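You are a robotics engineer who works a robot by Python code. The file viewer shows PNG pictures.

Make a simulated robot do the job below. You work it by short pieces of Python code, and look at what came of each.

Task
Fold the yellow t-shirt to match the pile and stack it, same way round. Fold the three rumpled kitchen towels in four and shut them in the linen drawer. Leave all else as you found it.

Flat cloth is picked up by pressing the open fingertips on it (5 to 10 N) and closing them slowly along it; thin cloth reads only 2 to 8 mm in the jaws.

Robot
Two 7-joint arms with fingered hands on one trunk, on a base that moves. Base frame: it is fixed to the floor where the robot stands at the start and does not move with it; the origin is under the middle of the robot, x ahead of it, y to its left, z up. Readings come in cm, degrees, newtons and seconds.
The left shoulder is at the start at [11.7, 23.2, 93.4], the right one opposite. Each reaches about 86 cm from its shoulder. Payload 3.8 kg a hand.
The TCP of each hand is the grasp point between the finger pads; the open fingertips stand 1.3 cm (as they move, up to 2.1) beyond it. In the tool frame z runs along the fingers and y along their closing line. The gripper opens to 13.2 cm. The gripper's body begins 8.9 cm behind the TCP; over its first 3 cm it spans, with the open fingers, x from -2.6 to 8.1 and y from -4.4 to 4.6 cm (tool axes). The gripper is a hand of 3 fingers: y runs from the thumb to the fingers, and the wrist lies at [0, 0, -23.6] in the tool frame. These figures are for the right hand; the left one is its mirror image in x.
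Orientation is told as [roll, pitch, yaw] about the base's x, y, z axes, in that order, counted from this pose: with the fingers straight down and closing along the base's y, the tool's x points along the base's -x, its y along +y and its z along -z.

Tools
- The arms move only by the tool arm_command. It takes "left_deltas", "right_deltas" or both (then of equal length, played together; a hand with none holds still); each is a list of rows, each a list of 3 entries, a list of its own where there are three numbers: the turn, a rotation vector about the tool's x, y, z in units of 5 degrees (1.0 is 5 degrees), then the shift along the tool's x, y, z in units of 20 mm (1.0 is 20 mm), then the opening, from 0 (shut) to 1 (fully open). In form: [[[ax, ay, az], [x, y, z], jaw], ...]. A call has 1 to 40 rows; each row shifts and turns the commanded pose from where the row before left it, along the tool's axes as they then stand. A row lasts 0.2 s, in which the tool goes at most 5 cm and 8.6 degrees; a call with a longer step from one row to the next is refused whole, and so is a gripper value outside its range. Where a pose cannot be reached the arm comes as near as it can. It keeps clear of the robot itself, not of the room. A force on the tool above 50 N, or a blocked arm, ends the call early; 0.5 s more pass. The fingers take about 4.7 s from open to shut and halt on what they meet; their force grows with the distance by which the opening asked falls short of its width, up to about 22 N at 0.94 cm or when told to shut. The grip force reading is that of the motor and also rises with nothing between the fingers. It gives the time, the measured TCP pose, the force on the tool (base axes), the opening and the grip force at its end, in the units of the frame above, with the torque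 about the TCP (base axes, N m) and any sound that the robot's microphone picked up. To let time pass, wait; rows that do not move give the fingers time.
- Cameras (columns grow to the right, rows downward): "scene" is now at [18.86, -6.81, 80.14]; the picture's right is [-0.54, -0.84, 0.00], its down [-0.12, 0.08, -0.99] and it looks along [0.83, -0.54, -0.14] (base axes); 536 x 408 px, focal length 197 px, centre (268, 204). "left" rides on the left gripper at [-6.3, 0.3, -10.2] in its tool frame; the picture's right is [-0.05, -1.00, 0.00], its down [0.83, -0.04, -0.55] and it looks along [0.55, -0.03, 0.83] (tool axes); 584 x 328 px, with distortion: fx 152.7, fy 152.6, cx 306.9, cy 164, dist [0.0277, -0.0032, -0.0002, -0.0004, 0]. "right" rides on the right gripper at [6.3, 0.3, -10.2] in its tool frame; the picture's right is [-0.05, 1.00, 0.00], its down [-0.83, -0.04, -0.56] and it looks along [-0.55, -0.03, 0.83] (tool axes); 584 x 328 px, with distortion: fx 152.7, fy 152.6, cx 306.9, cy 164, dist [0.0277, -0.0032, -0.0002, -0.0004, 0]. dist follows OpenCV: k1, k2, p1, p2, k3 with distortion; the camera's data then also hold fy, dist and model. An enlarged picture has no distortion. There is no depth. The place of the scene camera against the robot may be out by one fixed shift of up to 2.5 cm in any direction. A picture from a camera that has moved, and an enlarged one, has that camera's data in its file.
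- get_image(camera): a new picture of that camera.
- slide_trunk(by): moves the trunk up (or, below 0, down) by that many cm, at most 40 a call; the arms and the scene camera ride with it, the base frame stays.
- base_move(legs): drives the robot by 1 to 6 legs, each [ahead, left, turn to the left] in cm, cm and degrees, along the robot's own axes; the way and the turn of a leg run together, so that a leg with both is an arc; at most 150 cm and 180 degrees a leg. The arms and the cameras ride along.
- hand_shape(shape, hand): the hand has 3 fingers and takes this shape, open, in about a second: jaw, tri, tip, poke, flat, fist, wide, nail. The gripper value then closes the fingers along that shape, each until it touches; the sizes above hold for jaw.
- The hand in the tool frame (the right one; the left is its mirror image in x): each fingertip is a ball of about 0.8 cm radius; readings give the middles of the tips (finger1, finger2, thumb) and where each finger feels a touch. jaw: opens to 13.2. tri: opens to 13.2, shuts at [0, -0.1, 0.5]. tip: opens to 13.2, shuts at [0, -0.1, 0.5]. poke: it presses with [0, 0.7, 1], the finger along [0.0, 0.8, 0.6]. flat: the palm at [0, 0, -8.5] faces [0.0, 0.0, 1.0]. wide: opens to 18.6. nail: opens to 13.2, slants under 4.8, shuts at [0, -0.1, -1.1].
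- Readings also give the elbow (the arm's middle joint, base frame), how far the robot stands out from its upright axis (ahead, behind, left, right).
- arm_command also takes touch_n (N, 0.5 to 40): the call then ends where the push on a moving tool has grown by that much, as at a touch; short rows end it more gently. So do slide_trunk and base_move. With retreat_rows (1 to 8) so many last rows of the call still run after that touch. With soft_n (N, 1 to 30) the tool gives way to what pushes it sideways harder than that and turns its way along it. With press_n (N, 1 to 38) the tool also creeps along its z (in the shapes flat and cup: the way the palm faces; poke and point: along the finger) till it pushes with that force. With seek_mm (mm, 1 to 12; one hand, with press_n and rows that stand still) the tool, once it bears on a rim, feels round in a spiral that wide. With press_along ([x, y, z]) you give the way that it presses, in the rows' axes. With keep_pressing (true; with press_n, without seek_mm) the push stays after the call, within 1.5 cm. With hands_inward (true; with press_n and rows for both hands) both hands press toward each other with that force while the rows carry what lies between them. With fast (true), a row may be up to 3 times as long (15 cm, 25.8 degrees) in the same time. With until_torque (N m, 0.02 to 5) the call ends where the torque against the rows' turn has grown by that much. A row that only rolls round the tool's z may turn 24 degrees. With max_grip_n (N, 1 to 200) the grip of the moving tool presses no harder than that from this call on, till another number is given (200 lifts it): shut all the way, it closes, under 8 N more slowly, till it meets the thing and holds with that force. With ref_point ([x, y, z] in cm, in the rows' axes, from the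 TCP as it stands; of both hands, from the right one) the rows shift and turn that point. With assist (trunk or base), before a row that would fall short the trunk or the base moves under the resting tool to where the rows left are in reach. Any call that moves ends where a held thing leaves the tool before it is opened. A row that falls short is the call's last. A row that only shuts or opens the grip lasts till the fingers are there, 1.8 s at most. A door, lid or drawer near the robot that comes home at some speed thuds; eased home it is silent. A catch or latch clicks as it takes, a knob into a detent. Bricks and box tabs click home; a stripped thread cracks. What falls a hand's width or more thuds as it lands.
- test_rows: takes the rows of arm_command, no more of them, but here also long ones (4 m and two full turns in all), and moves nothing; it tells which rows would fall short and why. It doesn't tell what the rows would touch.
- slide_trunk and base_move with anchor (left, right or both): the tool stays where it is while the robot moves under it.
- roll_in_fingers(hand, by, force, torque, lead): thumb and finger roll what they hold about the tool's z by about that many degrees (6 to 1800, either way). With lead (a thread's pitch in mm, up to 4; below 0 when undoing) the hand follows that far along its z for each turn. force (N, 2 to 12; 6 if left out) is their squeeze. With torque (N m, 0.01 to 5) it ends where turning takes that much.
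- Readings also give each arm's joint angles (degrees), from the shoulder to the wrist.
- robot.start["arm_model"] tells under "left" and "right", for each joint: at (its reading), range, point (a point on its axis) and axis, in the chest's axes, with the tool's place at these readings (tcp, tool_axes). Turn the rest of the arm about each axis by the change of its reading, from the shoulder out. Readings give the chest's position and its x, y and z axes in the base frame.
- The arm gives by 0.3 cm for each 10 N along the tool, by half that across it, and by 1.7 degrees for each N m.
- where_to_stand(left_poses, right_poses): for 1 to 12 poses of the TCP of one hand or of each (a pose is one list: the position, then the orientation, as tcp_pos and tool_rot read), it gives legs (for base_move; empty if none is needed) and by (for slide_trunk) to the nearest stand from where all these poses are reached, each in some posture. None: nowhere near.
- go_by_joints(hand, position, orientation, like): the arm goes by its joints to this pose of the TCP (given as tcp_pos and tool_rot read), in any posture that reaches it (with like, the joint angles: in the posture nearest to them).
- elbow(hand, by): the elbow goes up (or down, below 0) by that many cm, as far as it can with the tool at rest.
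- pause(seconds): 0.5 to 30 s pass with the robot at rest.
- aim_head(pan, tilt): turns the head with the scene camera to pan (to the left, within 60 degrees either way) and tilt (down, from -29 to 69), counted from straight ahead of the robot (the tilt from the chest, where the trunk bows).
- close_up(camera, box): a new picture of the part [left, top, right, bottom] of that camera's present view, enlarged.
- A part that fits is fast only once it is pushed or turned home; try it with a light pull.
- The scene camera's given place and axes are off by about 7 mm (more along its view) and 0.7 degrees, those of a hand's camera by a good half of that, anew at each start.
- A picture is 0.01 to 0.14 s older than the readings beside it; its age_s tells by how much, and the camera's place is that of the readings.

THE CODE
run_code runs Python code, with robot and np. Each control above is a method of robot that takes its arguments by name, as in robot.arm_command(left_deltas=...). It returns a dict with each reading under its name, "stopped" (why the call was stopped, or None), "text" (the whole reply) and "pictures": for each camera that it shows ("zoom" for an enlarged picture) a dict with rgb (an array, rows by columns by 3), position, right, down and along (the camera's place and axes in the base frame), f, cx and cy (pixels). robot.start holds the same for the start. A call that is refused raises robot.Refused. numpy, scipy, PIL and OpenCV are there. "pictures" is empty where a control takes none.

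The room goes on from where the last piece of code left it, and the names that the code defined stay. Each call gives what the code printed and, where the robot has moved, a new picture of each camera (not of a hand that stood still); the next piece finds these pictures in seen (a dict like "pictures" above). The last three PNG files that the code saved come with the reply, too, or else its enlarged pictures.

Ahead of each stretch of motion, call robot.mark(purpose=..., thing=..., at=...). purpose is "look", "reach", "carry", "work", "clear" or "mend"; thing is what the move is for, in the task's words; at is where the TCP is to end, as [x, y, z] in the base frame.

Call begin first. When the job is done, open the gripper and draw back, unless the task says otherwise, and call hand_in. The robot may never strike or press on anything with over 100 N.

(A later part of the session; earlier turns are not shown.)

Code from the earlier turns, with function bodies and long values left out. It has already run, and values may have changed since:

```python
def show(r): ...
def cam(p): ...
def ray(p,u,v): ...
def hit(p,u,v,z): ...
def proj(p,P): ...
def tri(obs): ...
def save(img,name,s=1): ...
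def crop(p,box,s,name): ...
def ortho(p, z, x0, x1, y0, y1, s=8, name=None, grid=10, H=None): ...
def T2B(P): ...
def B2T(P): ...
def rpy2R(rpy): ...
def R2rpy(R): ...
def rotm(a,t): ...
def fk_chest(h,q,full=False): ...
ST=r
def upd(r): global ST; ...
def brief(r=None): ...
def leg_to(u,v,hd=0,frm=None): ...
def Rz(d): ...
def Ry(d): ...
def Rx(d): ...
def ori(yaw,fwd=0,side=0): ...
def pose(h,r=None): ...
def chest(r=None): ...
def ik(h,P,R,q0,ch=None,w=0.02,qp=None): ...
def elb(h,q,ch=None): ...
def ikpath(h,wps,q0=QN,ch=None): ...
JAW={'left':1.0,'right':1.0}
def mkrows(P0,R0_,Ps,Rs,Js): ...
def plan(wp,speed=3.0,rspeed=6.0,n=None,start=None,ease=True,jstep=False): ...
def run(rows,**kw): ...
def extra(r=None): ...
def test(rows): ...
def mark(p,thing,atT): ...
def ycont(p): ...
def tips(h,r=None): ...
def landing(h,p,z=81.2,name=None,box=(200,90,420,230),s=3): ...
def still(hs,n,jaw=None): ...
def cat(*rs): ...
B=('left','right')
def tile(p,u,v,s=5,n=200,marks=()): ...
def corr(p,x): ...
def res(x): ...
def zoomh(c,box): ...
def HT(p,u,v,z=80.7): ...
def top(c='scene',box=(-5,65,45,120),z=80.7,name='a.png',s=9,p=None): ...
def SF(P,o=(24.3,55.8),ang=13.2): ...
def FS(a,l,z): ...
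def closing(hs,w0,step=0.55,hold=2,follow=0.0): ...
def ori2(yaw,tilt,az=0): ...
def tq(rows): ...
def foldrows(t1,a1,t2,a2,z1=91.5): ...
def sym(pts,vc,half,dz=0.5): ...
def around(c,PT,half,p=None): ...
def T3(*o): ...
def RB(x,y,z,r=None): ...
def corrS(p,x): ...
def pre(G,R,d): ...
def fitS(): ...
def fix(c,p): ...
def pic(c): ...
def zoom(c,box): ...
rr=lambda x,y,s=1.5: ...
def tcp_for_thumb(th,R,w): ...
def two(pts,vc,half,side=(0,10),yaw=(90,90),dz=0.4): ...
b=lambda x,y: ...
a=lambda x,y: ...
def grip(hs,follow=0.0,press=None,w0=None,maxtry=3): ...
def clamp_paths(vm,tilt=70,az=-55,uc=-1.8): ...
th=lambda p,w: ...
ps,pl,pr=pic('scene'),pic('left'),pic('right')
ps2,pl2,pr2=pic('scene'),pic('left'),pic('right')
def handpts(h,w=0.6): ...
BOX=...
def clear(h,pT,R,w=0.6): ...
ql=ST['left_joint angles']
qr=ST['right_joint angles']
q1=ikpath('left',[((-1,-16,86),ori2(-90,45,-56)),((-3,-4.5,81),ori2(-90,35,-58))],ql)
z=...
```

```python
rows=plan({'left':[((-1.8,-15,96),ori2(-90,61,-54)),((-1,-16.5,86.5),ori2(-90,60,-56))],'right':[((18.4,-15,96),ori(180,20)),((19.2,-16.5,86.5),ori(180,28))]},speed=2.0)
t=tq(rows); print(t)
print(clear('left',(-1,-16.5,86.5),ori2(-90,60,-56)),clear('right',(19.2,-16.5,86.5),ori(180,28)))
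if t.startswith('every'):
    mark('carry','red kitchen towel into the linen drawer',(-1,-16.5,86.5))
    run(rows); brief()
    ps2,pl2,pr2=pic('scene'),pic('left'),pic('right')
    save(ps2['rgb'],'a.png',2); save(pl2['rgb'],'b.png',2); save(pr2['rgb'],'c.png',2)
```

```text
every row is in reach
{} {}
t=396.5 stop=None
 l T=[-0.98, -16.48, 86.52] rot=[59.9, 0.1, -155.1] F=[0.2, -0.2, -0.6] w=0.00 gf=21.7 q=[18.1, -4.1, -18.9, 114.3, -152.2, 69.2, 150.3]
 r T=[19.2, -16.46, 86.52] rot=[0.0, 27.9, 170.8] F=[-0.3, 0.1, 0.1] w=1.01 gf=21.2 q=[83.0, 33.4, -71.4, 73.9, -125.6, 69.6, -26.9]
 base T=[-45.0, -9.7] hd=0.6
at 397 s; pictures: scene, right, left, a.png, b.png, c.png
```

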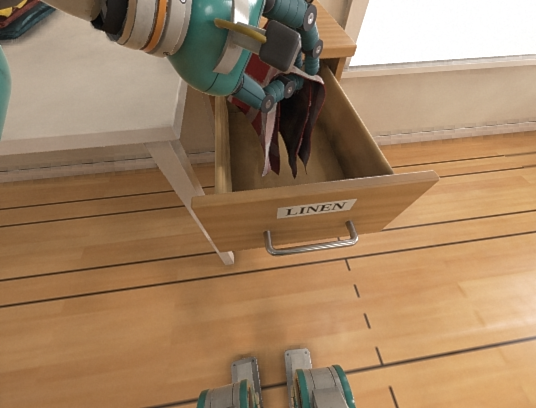

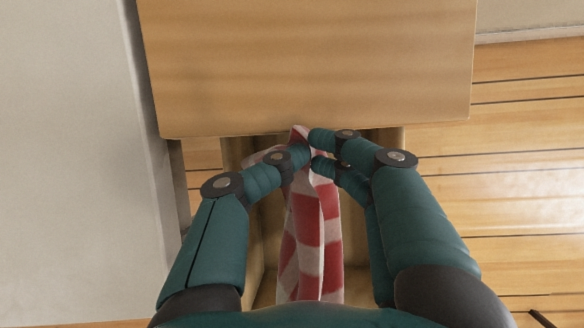

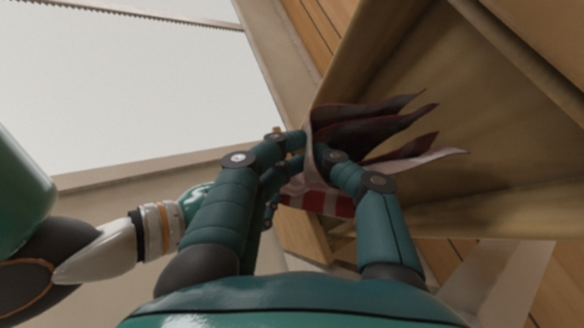

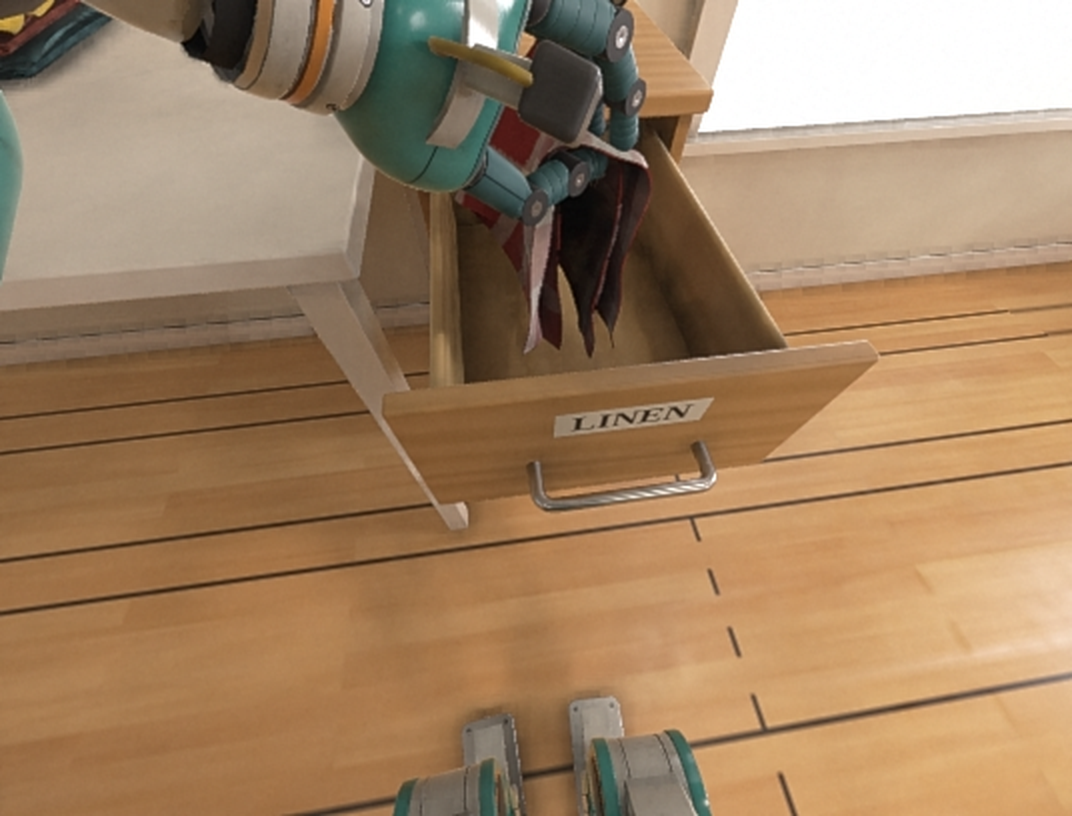

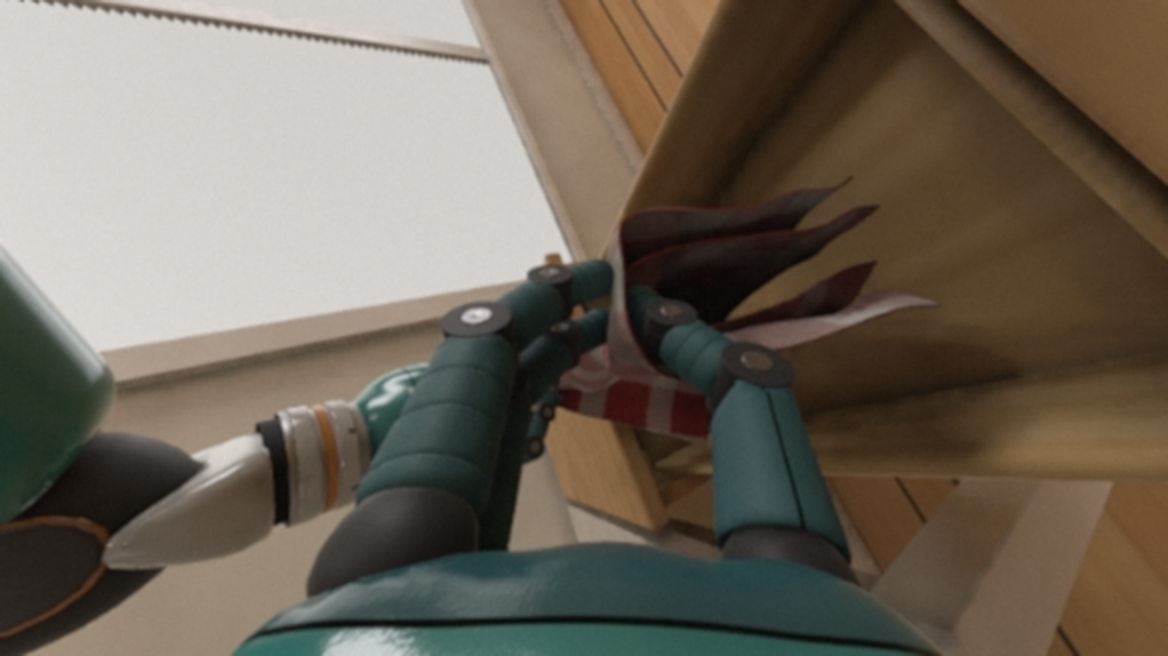

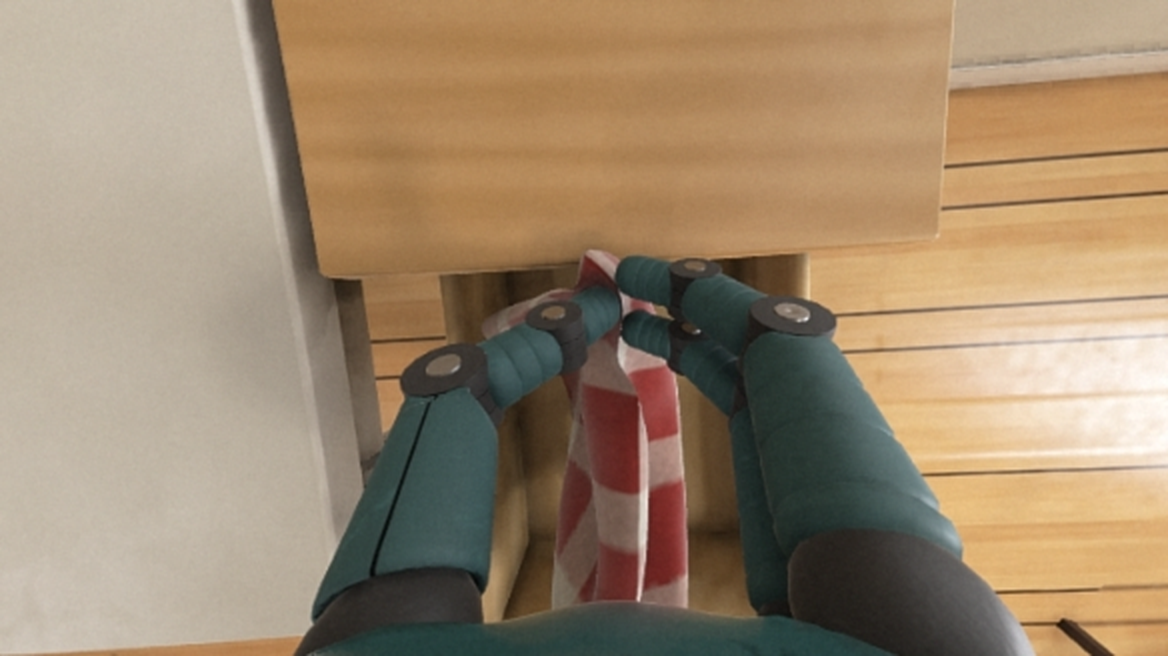

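```python
W=[(-1,-14.8,85),(-3.8,-12.3,83.5),(-4.2,-5.5,81.3)]
rows=plan({'left':[(w,ori2(-90,58,-56)) for w in W],'right':[((w[0]+20.3,w[1],w[2]),ori(180,t_)) for w,t_ in zip(W,(26,24,22))]},speed=1.4)
t=tq(rows); print(t)
for w in W: print(clear('left',w,ori2(-90,58,-56)),clear('right',(w[0]+20.3,w[1],w[2]),ori(180,24)))
if t.startswith('every'):
    mark('carry','red kitchen towel: ends to the drawer wall',W[-1])
    run(rows); brief()
    ps2,pl2,pr2=pic('scene'),pic('left'),pic('right')
    save(ps2['rgb'],'a.png',2); save(pl2['rgb'],'b.png',2); save(pr2['rgb'],'c.png',2)
```

```text
every row is in reach
{} {}
{} {}
{'front': 2.5} {}
t=400.4 stop=None
 l T=[-4.18, -5.57, 81.21] rot=[58.2, 0.0, -155.4] F=[0.2, -0.3, -0.7] w=0.00 gf=22.1 q=[7.2, 8.3, -11.2, 118.7, -136.2, 66.7, 140.3]
 r T=[16.13, -5.57, 81.23] rot=[-0.1, 22.3, 170.6] F=[-0.4, 0.1, 0.1] w=1.01 gf=22.1 q=[84.5, 14.0, -73.5, 55.6, -124.2, 69.5, -25.9]
 base T=[-45.0, -9.7] hd=0.6
at 400 s; pictures: scene, right, left, a.png, b.png, c.png
```

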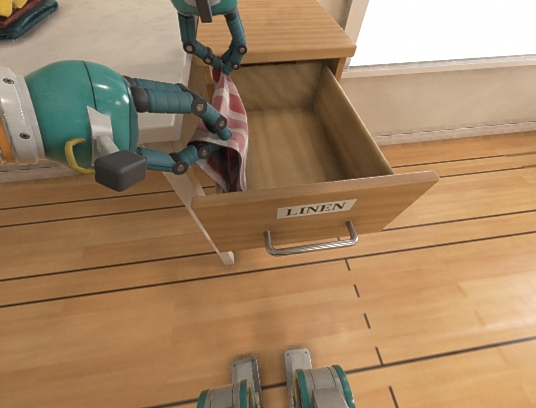

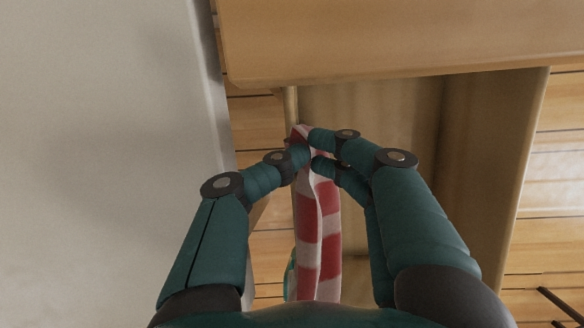

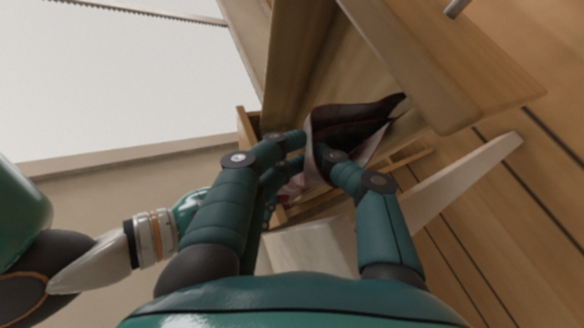

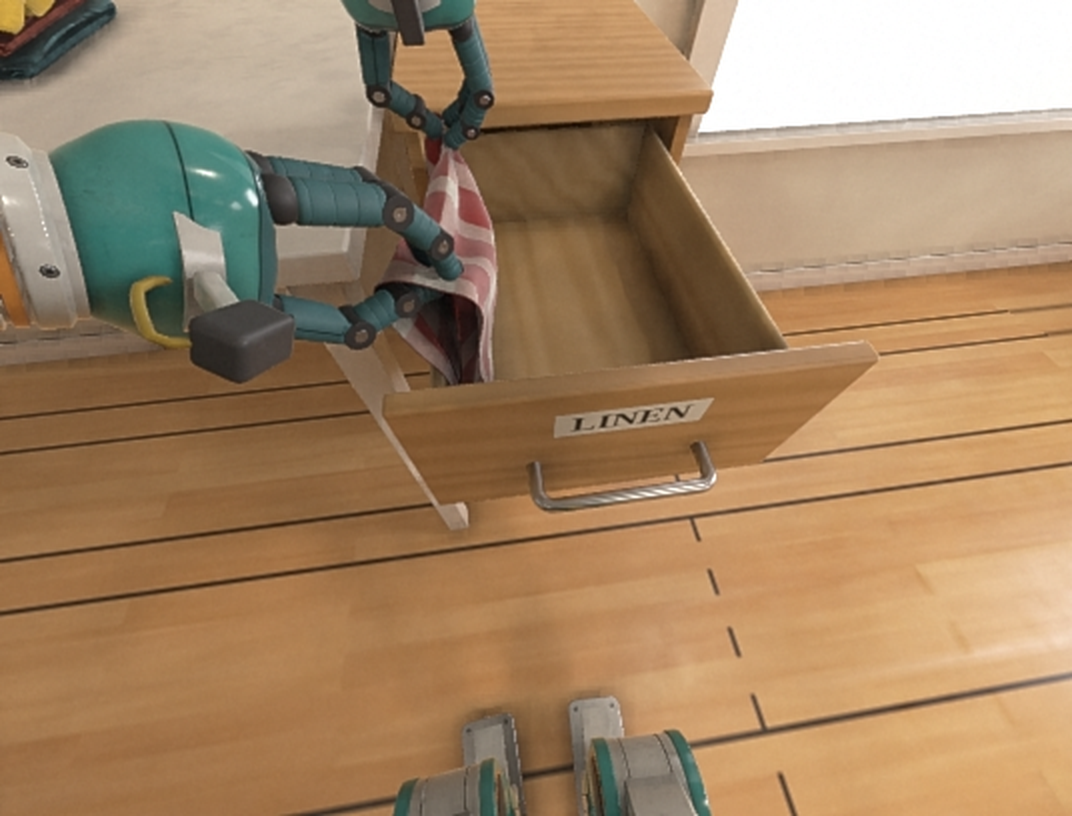

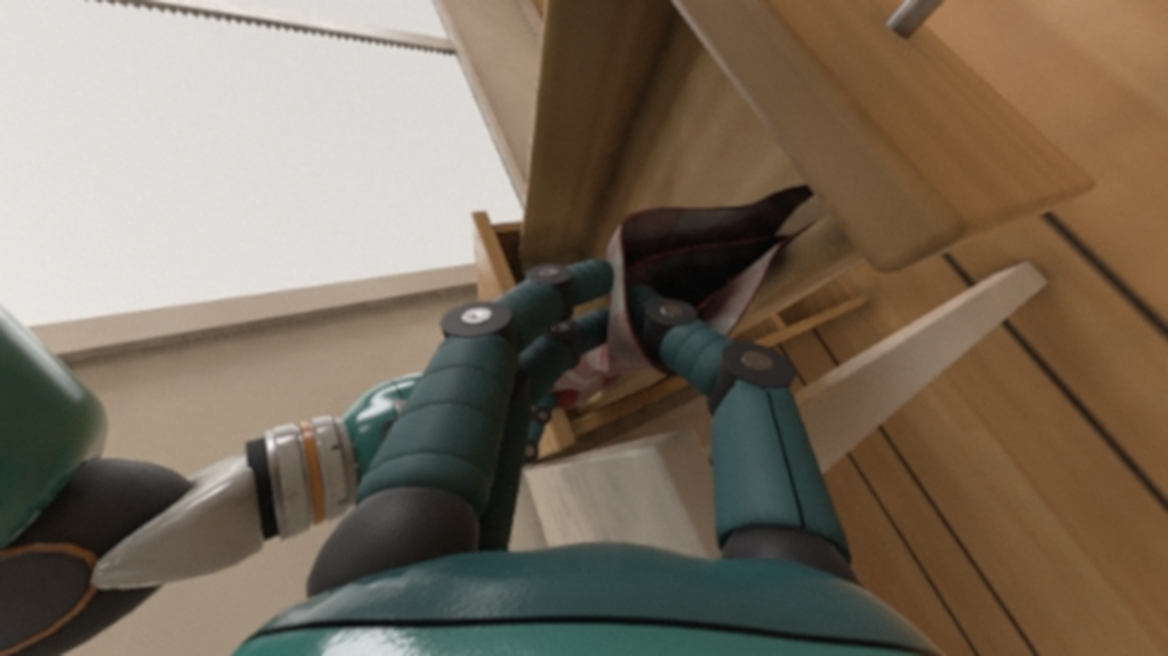

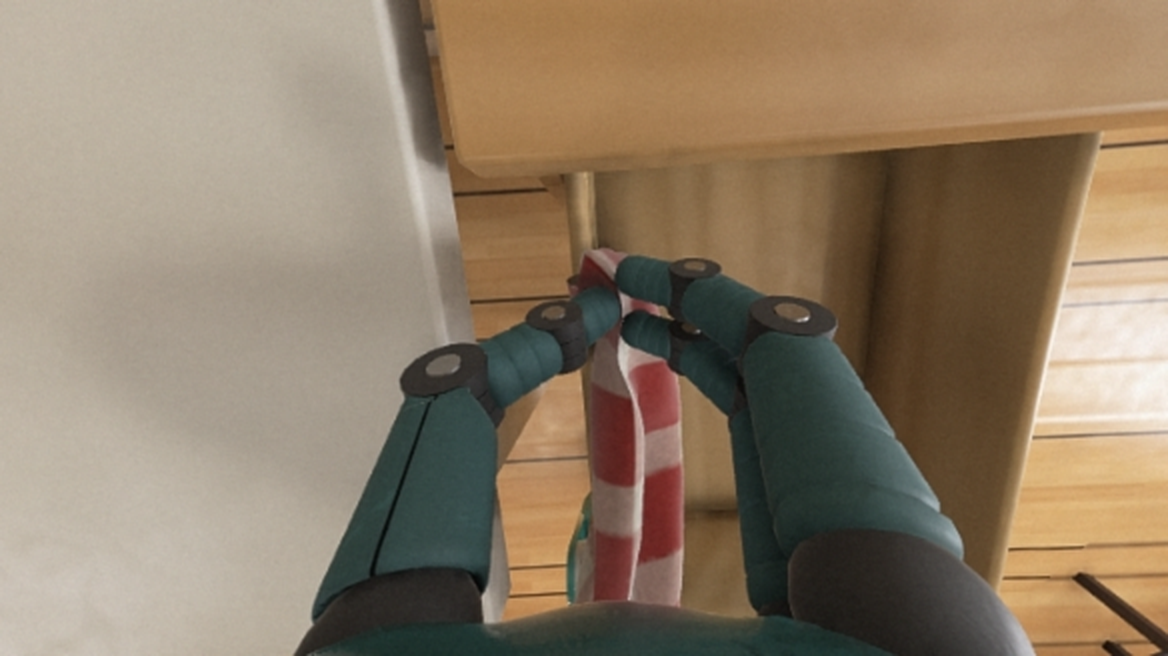

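```python
WL=[((-4.0,-6.2,78.4),ori2(-90,50,-57)),((-3.3,-11.5,75.5),ori2(-90,36,-60)),((-2.5,-18,72.6),ori2(-90,24,-62)),((-2.0,-23.8,70.8),ori2(-90,16,-64))]
WR=[((16.3,-6.2,78.2),ori(180,24)),((16.9,-11.5,74.6),ori(180,28)),((17.5,-18,70.4),ori(180,32)),((17.8,-24.2,67),ori(180,34))]
rows=plan({'left':WL,'right':WR},speed=1.6,rspeed=4)
t=tq(rows); print(t)
for l_,r_ in zip(WL,WR): print(clear('left',*l_),clear('right',*r_))
if t.startswith('every'):
    mark('carry','red kitchen towel: lay it in the drawer',WL[-1][0])
    run(rows); brief()
    ps2,pl2,pr2=pic('scene'),pic('left'),pic('right')
    z=zoom('scene',[180,40,450,260]); save(z['rgb'],'a.png',2); save(pl2['rgb'],'b.png',2); save(pr2['rgb'],'c.png',2)
```

```text
every row is in reach
{'front': 1.6, 'lwall': 1.3} {'lwall': 2.0, 'cab': 2.9, 'table': 2.1}
{'front': 1.8, 'lwall': 0.9} {'lwall': 2.3}
{'front': 2.5} {'cab': 2.6}
{'front': 1.4, 'rwall': 1.8} {'rwall': 0.6, 'floor': 2.3, 'cab': 2.1}
t=405.4 stop=None
 l T=[-2.08, -23.78, 70.8] rot=[15.9, -0.2, -163.0] F=[0.2, -0.3, -0.6] w=0.00 gf=22.5 q=[47.8, -8.8, -37.3, 66.6, -159.8, 82.2, 167.9]
 r T=[17.79, -24.21, 66.98] rot=[0.0, 33.6, 170.9] F=[-0.5, 0.2, 0.1] w=1.01 gf=21.8 q=[66.2, 31.0, -81.9, 61.1, -144.3, 43.4, -18.5]
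 base T=[-45.0, -9.7] hd=0.6
at 405 s; pictures: scene, right, left, a.png, b.png, c.png
```

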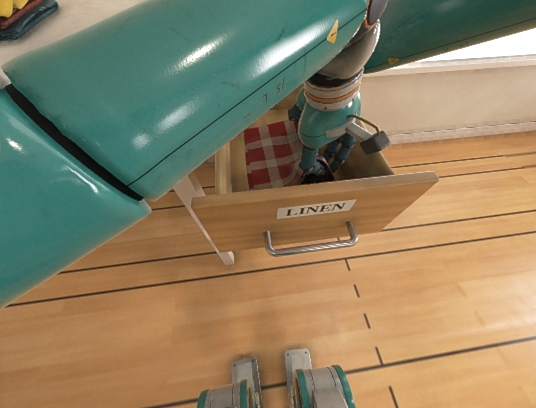

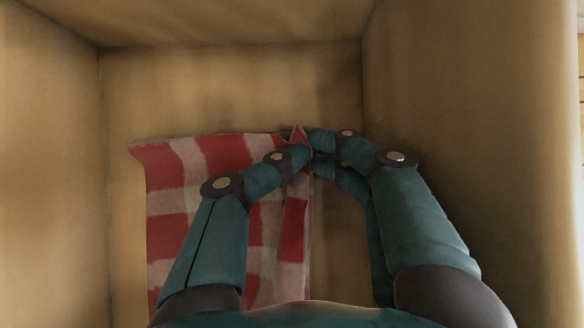

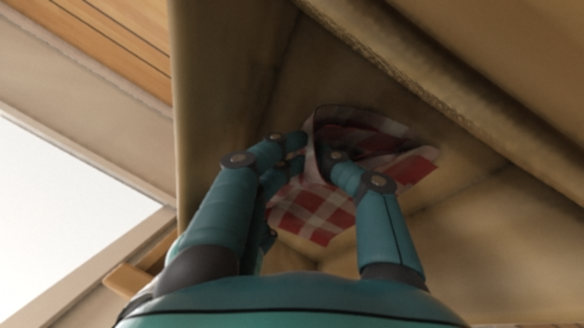

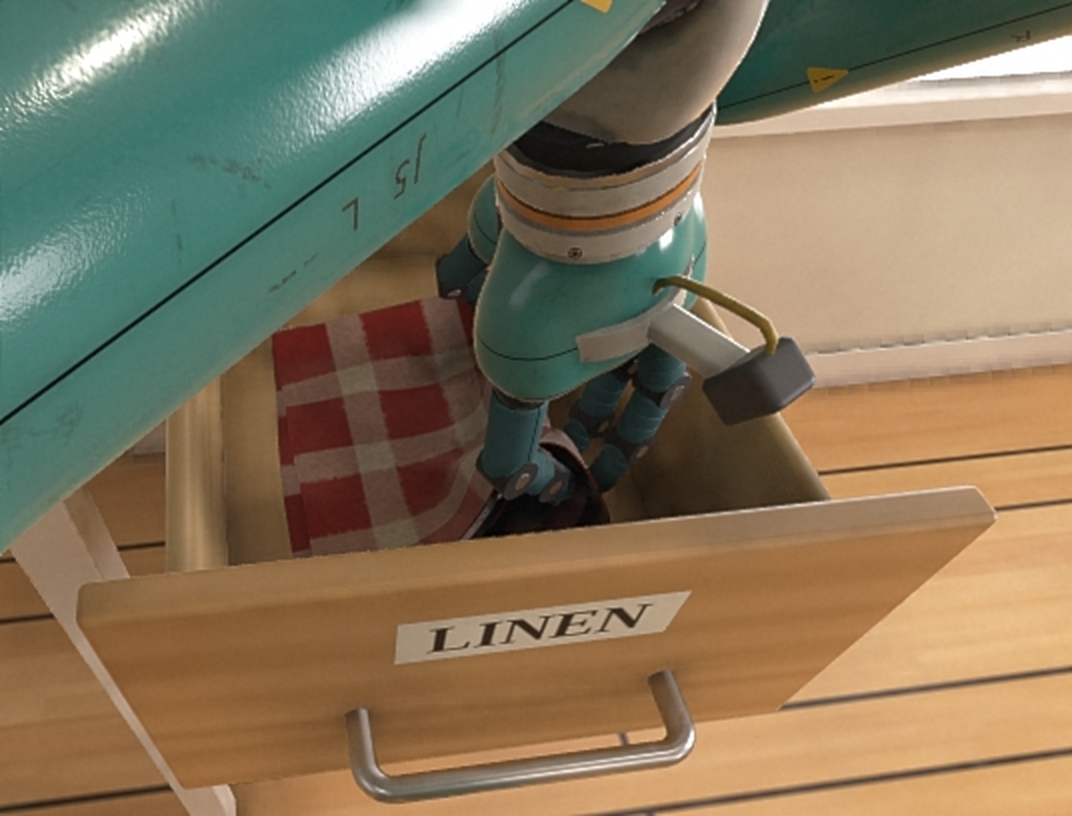

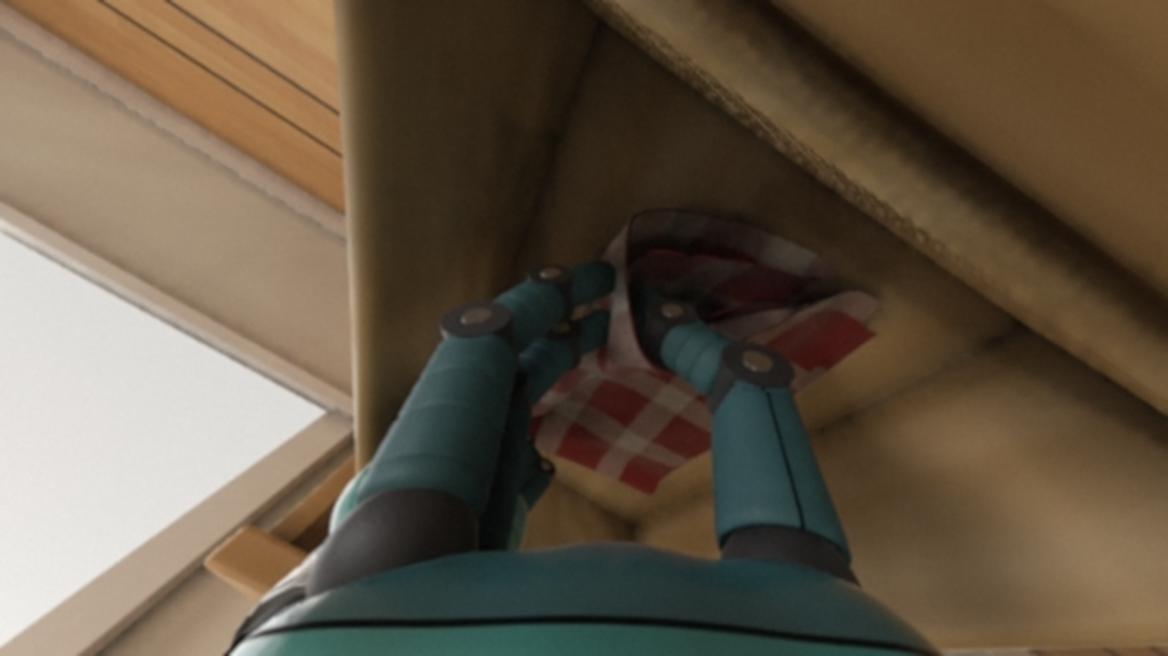

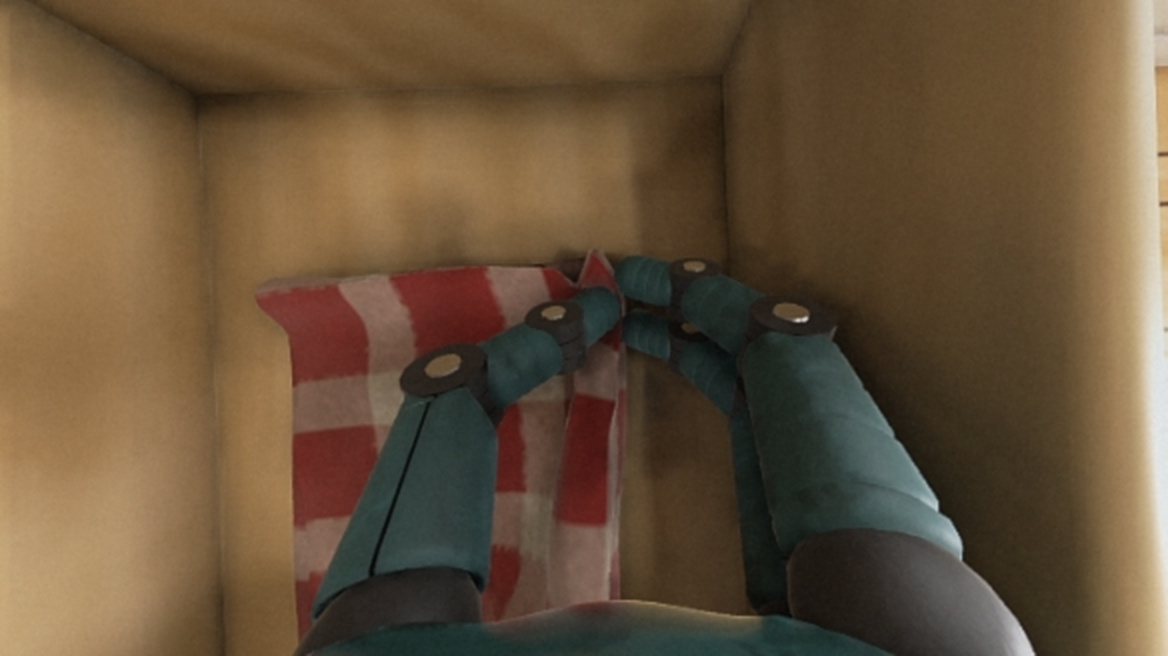

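```python
ql=ST['left_joint angles']
for fw,sd,yw in [(-3,-14,204),(-5,-18,202),(-2,-20,205),(-6,-22,200)]:
    R=ori(yw,fw,sd); P=(-1.3,-25.2,66.5)
    rows=plan({'left':[((-1.5,-24.3,70),R),(P,R)]},speed=1.2,rspeed=4)
    q,e=ik('left',T2B(P),R,ql)
    print(fw,sd,yw,tq(rows),clear('left',P,R),clear('left',P,R,3),q.round(0),round(e,2))
ortho(pr2,63.3,-10,30,-32,-3,s=14,name='a.png',H=T2B,grid=5);
ortho(pl2,63.3,-10,30,-32,-3,s=14,name='b.png',H=T2B,grid=5);
z=zoom('left',[240,80,460,260]); save(np.clip(z['rgb']*2.0,0,255).astype(np.uint8),'c.png',2)
```

```text
-3 -14 204 left hand would fall short: row 5, 6, 7, 8 (row 5: the arm would meet the other arm; short by 0.7 cm and 0.0 degrees; the last pose is in reach with t {'front': 0.5, 'rwall': 0.4, 'floor': 2.2} {'front': 0.5, 'rwall': -0.1, 'floor': 2.0} [  65.  -11.  -48.   35. -133.   68.  161.] 0.0
-5 -18 202 left hand would fall short: row 5 (row 5: the arm would meet the other arm; short by 0.4 cm and 2.0 degrees; the last pose is in reach with the trunk  {'front': 0.8, 'rwall': 0.7, 'floor': 2.2} {'front': 0.8, 'rwall': 0.2, 'floor': 1.9} [  64.   -9.  -47.   35. -128.   67.  156.] 0.0
-2 -20 205 every row is in reach {'front': 0.4, 'rwall': 0.8, 'floor': 2.1} {'front': 0.4, 'rwall': 0.3, 'floor': 1.8} [  61.   -5.  -53.   44. -127.   64.  164.] 0.0
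-6 -22 200 every row is in reach {'front': 1.0, 'rwall': 1.0, 'floor': 2.1} {'front': 1.0, 'rwall': 0.3, 'floor': 1.8} [  63.   -6.  -49.   38. -122.   65.  152.] 0.0
at 405 s; pictures: scene, a.png, b.png, c.png
```

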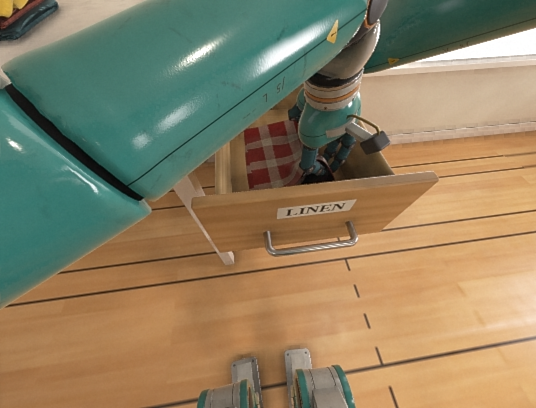

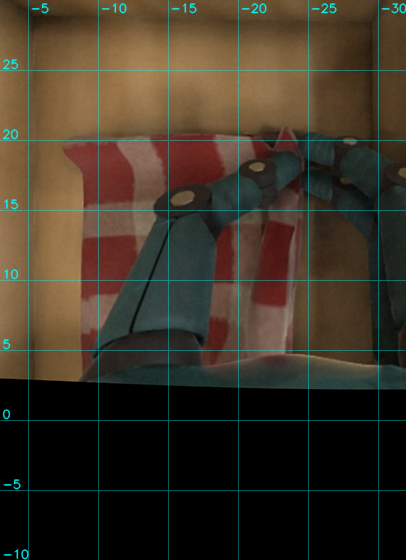

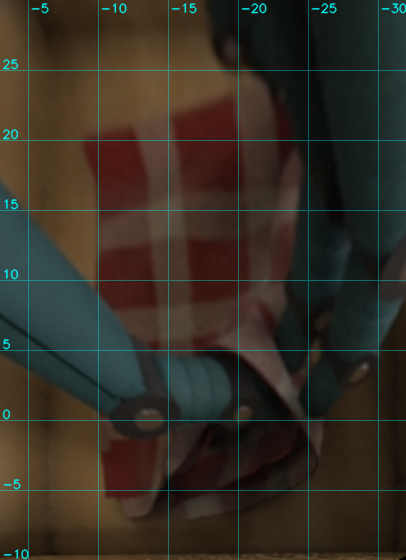

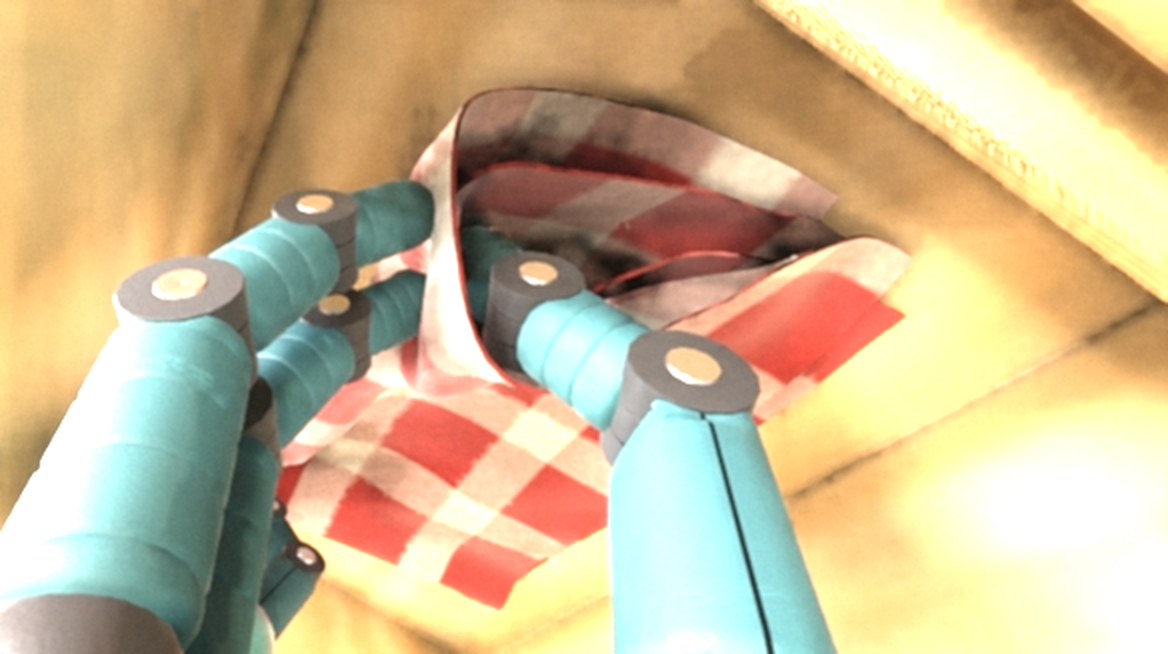

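```python
Rl=ori(200,-5,-22)
rows=plan({'left':[((-1.6,-24.4,70),Rl),((-1.4,-25.4,66.4),Rl)],'right':[((18.1,-24.3,66.8),ori(180,33)),((18.4,-24.5,66.2),ori(180,32))]},speed=1.2,rspeed=4)
t=tq(rows); print(t,clear('left',(-1.4,-25.4,66.4),Rl),clear('right',(18.4,-24.5,66.2),ori(180,32)))
if t.startswith('every'):
    mark('carry','red kitchen towel: set the crease down',(-1.4,-25.4,66.4))
    run(rows,touch_n=8); brief()
    ps2,pl2,pr2=pic('scene'),pic('left'),pic('right')
    z=zoom('left',[220,60,480,260]); save(np.clip(z['rgb']*1.5,0,255).astype(np.uint8),'b.png',2); save(pr2['rgb'],'c.png',2)
```

```text
every row is in reach {'front': 0.7, 'rwall': 0.8, 'floor': 2.0} {'rwall': 0.4, 'floor': 1.5, 'cab': 1.1}
t=408.3 stop=None
 l T=[-1.33, -25.37, 66.47] rot=[19.3, -12.0, -171.6] F=[0.3, 0.0, -0.1] w=0.00 gf=22.4 q=[57.9, -10.9, -32.9, 38.9, -139.6, 69.4, 147.9]
 r T=[18.43, -24.4, 66.22] rot=[-0.2, 32.1, 170.7] F=[-0.7, 0.4, 0.3] w=1.01 gf=22.1 q=[66.8, 29.1, -82.1, 56.0, -139.6, 41.3, -23.1]
 base T=[-45.0, -9.7] hd=0.6
at 408 s; pictures: scene, right, left, b.png, c.png
```

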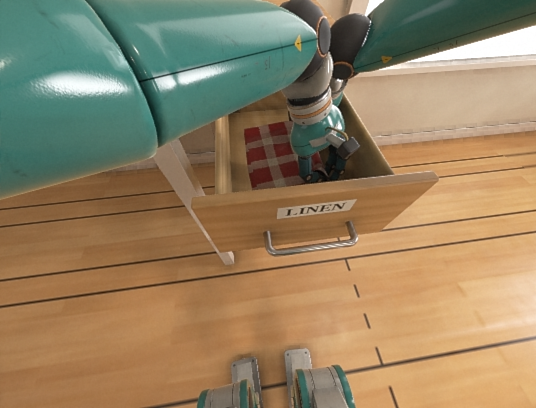

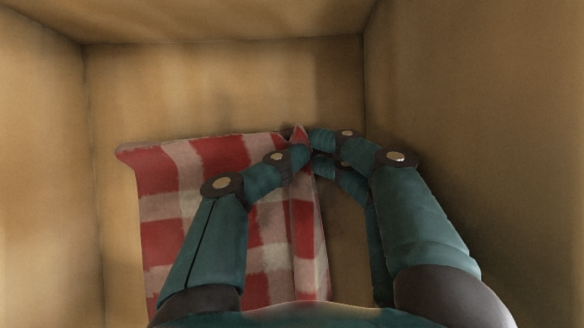

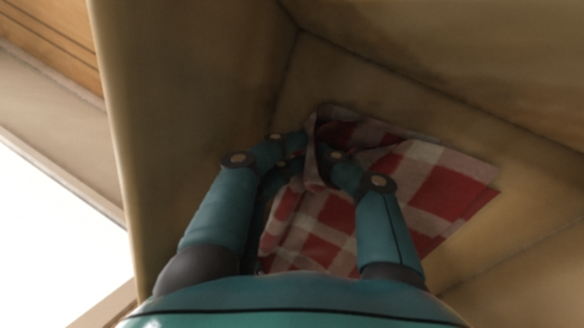

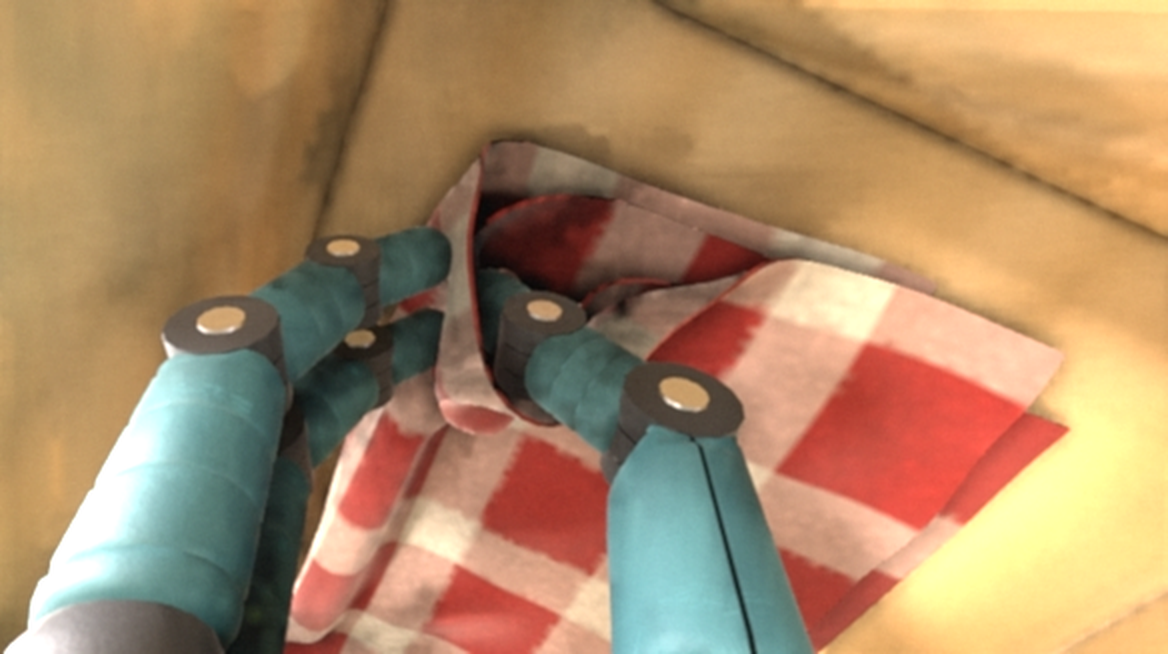

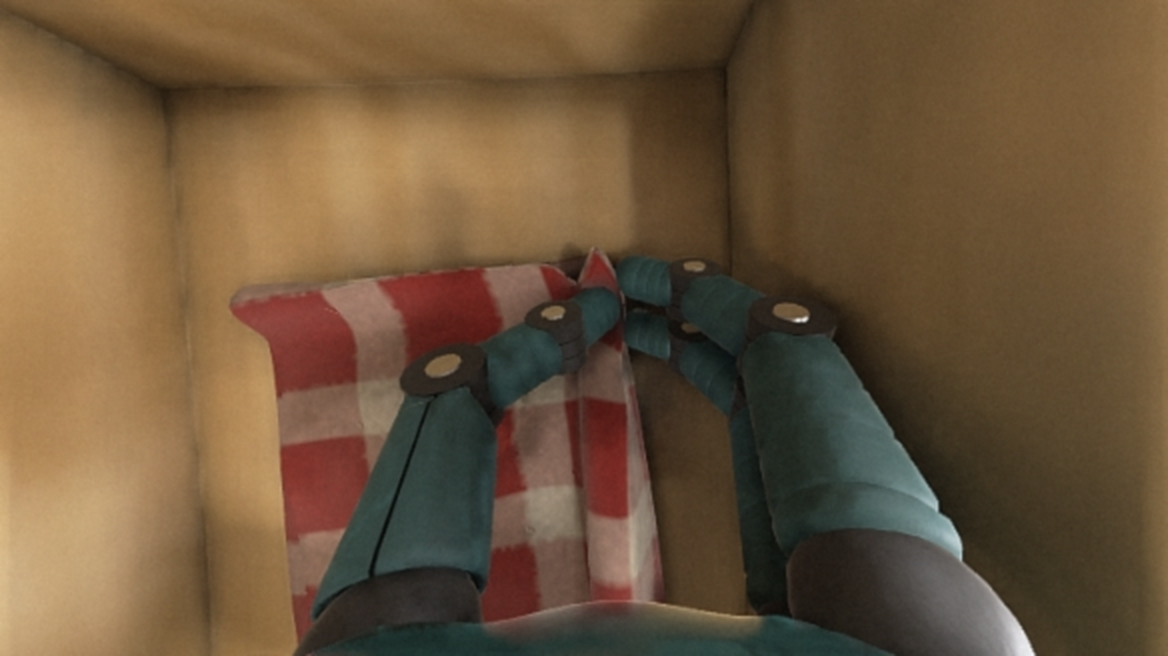

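```python
def opening(hs,w1,follow=0.4,step=0.55):
    "open to w1; the tool shifts toward the thumb by follow times the opening"
    out={}
    for h in hs:
        f=follow[h] if isinstance(follow,dict) else follow
        w=max(JAW[h]*13.2,0.3); rows=[]
        for x in np.linspace(w,w1,int(np.ceil((w1-w)/step))+1)[1:]:
            rows.append([[0,0,0],[0,float(-f*(x-w)/2),0],float(x/13.2)]); w=x
        rows.append([[0,0,0],[0,0,0],float(w1/13.2)])
        out[h+'_deltas']=rows
    return out
mark('clear','red kitchen towel',(-2.5,-22,74))
run(opening(B,4.2,follow={'left':0.35,'right':0.3})); brief()
z=zoom('left',[220,60,480,260]); save(np.clip(z['rgb']*1.5,0,255).astype(np.uint8),'b.png',2); save(pic('right')['rgb'],'c.png',2)
```

```text
t=410.5 stop=None
 l T=[-1.87, -24.21, 66.04] rot=[19.3, -12.0, -171.6] F=[0.4, -0.3, -0.3] w=4.21 gf=0.1 q=[54.8, -9.0, -33.7, 43.8, -140.2, 70.9, 148.7]
 r T=[18.47, -23.28, 66.22] rot=[-0.2, 32.1, 170.7] F=[-0.3, 0.5, -0.1] w=4.14 gf=0.1 q=[67.2, 27.6, -82.0, 55.0, -139.9, 41.9, -22.7]
 base T=[-45.0, -9.7] hd=0.6
at 411 s; pictures: scene, right, left, b.png, c.png
```

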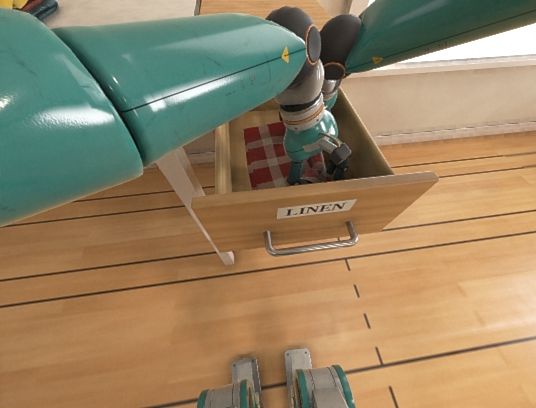

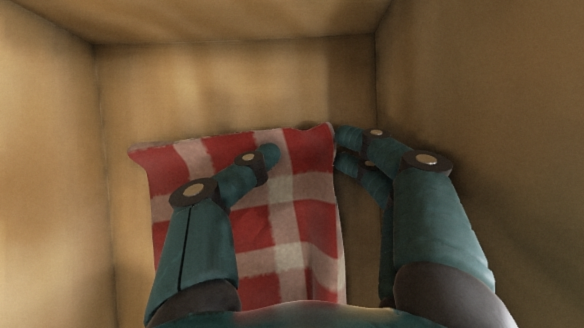

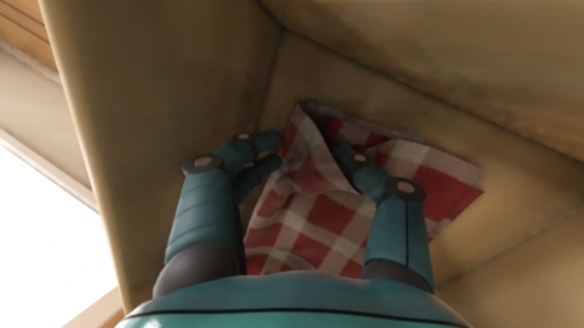

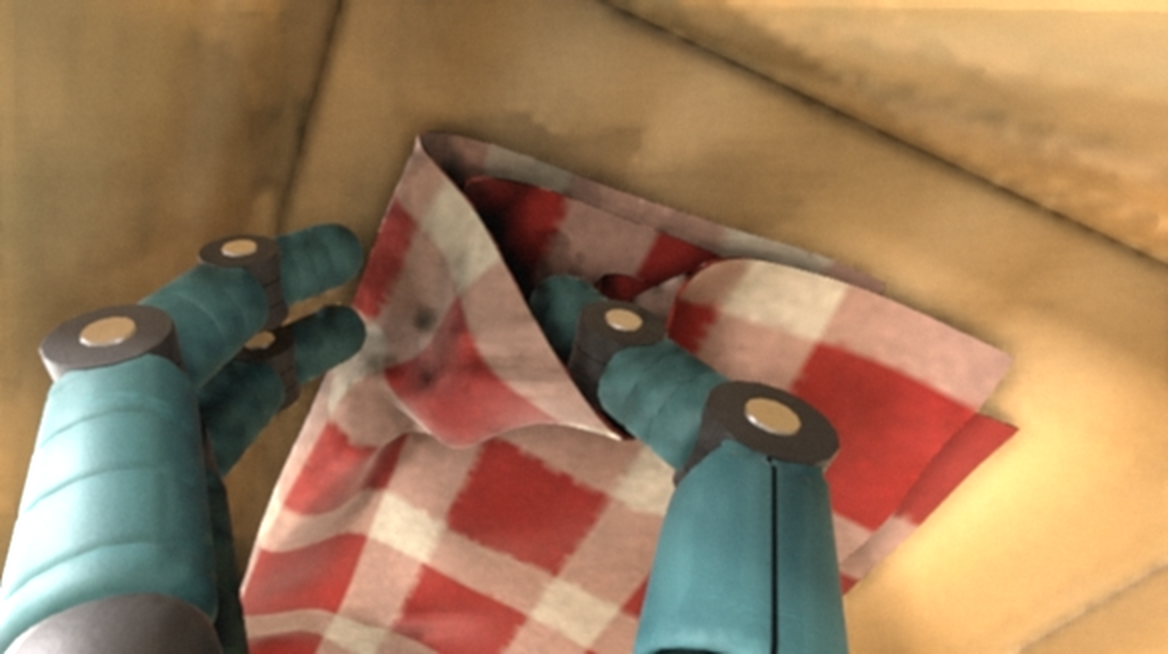

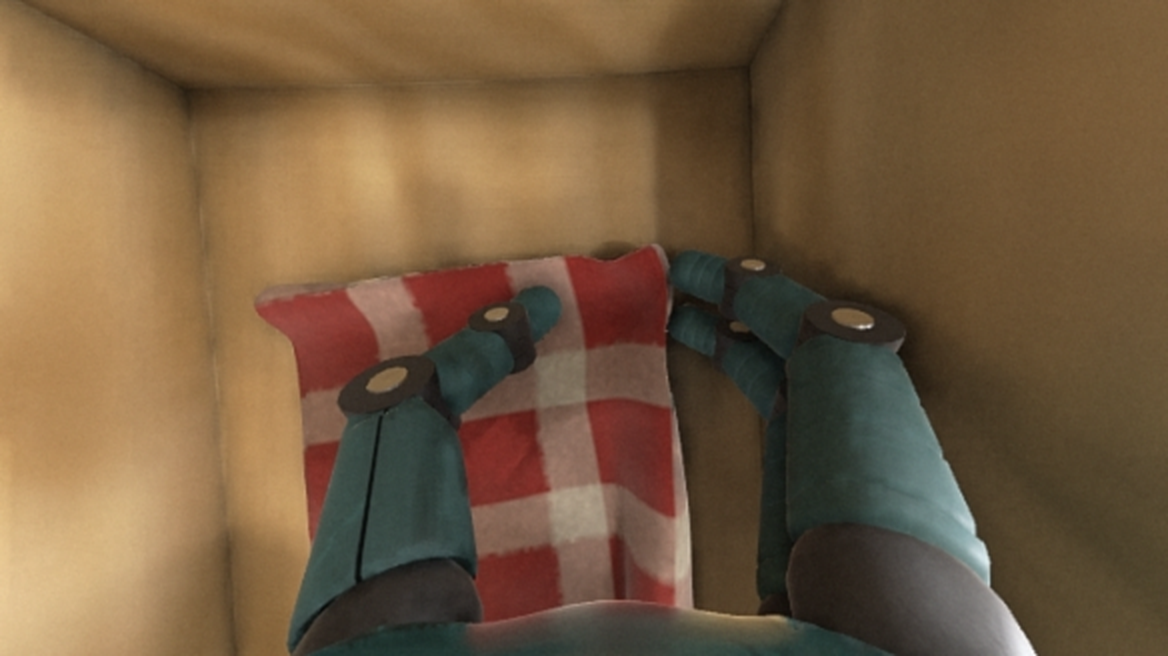

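```python
WL=[((-2.9,-24.2,67.5),ori(200,-11,-22)),((-4.6,-24,71.5),ori(198,-10,-22)),((-4.5,-19,82),ori(185,0,-22))]
WR=[((17.9,-23.3,68),ori(180,32)),((16.8,-23.6,72),ori(180,30,2)),((14,-23,82),ori(180,18,10))]
for l_,r_ in zip(WL,WR): print(clear('left',*l_,4.2),clear('right',*r_,4.2))
rows=plan({'left':WL,'right':WR},speed=1.8,rspeed=4)
t=tq(rows); print(t)
if t.startswith('every'):
    mark('clear','red kitchen towel',WL[-1][0])
    run(rows,touch_n=10); brief()
    ps2,pl2,pr2=pic('scene'),pic('left'),pic('right')
    ortho(pr2,63.3,-10,30,-32,-3,s=14,name='a.png',H=T2B,grid=5);
    ortho(pl2,63.3,-10,30,-32,-3,s=14,name='b.png',H=T2B,grid=5);
```

```text
{'front': 0.5, 'rwall': 0.8, 'floor': 2.7} {'rwall': 0.5, 'cab': 1.6}
{'front': 2.6, 'rwall': 1.0} {'rwall': 0.1}
{} {}
every row is in reach
t=418.2 stop=None
 l T=[-4.52, -18.95, 81.93] rot=[22.1, -2.0, 175.6] F=[0.2, -0.2, -0.6] w=4.21 gf=0.1 q=[49.0, 4.3, -34.8, 92.6, -138.8, 98.2, 154.4]
 r T=[13.86, -22.92, 82.03] rot=[-10.0, 17.9, 169.1] F=[0.0, 0.3, -0.1] w=4.18 gf=0.0 q=[76.3, 47.5, -73.5, 83.2, -109.9, 59.4, -34.2]
 base T=[-45.0, -9.7] hd=0.6
at 418 s; pictures: scene, right, left, a.png, b.png
```

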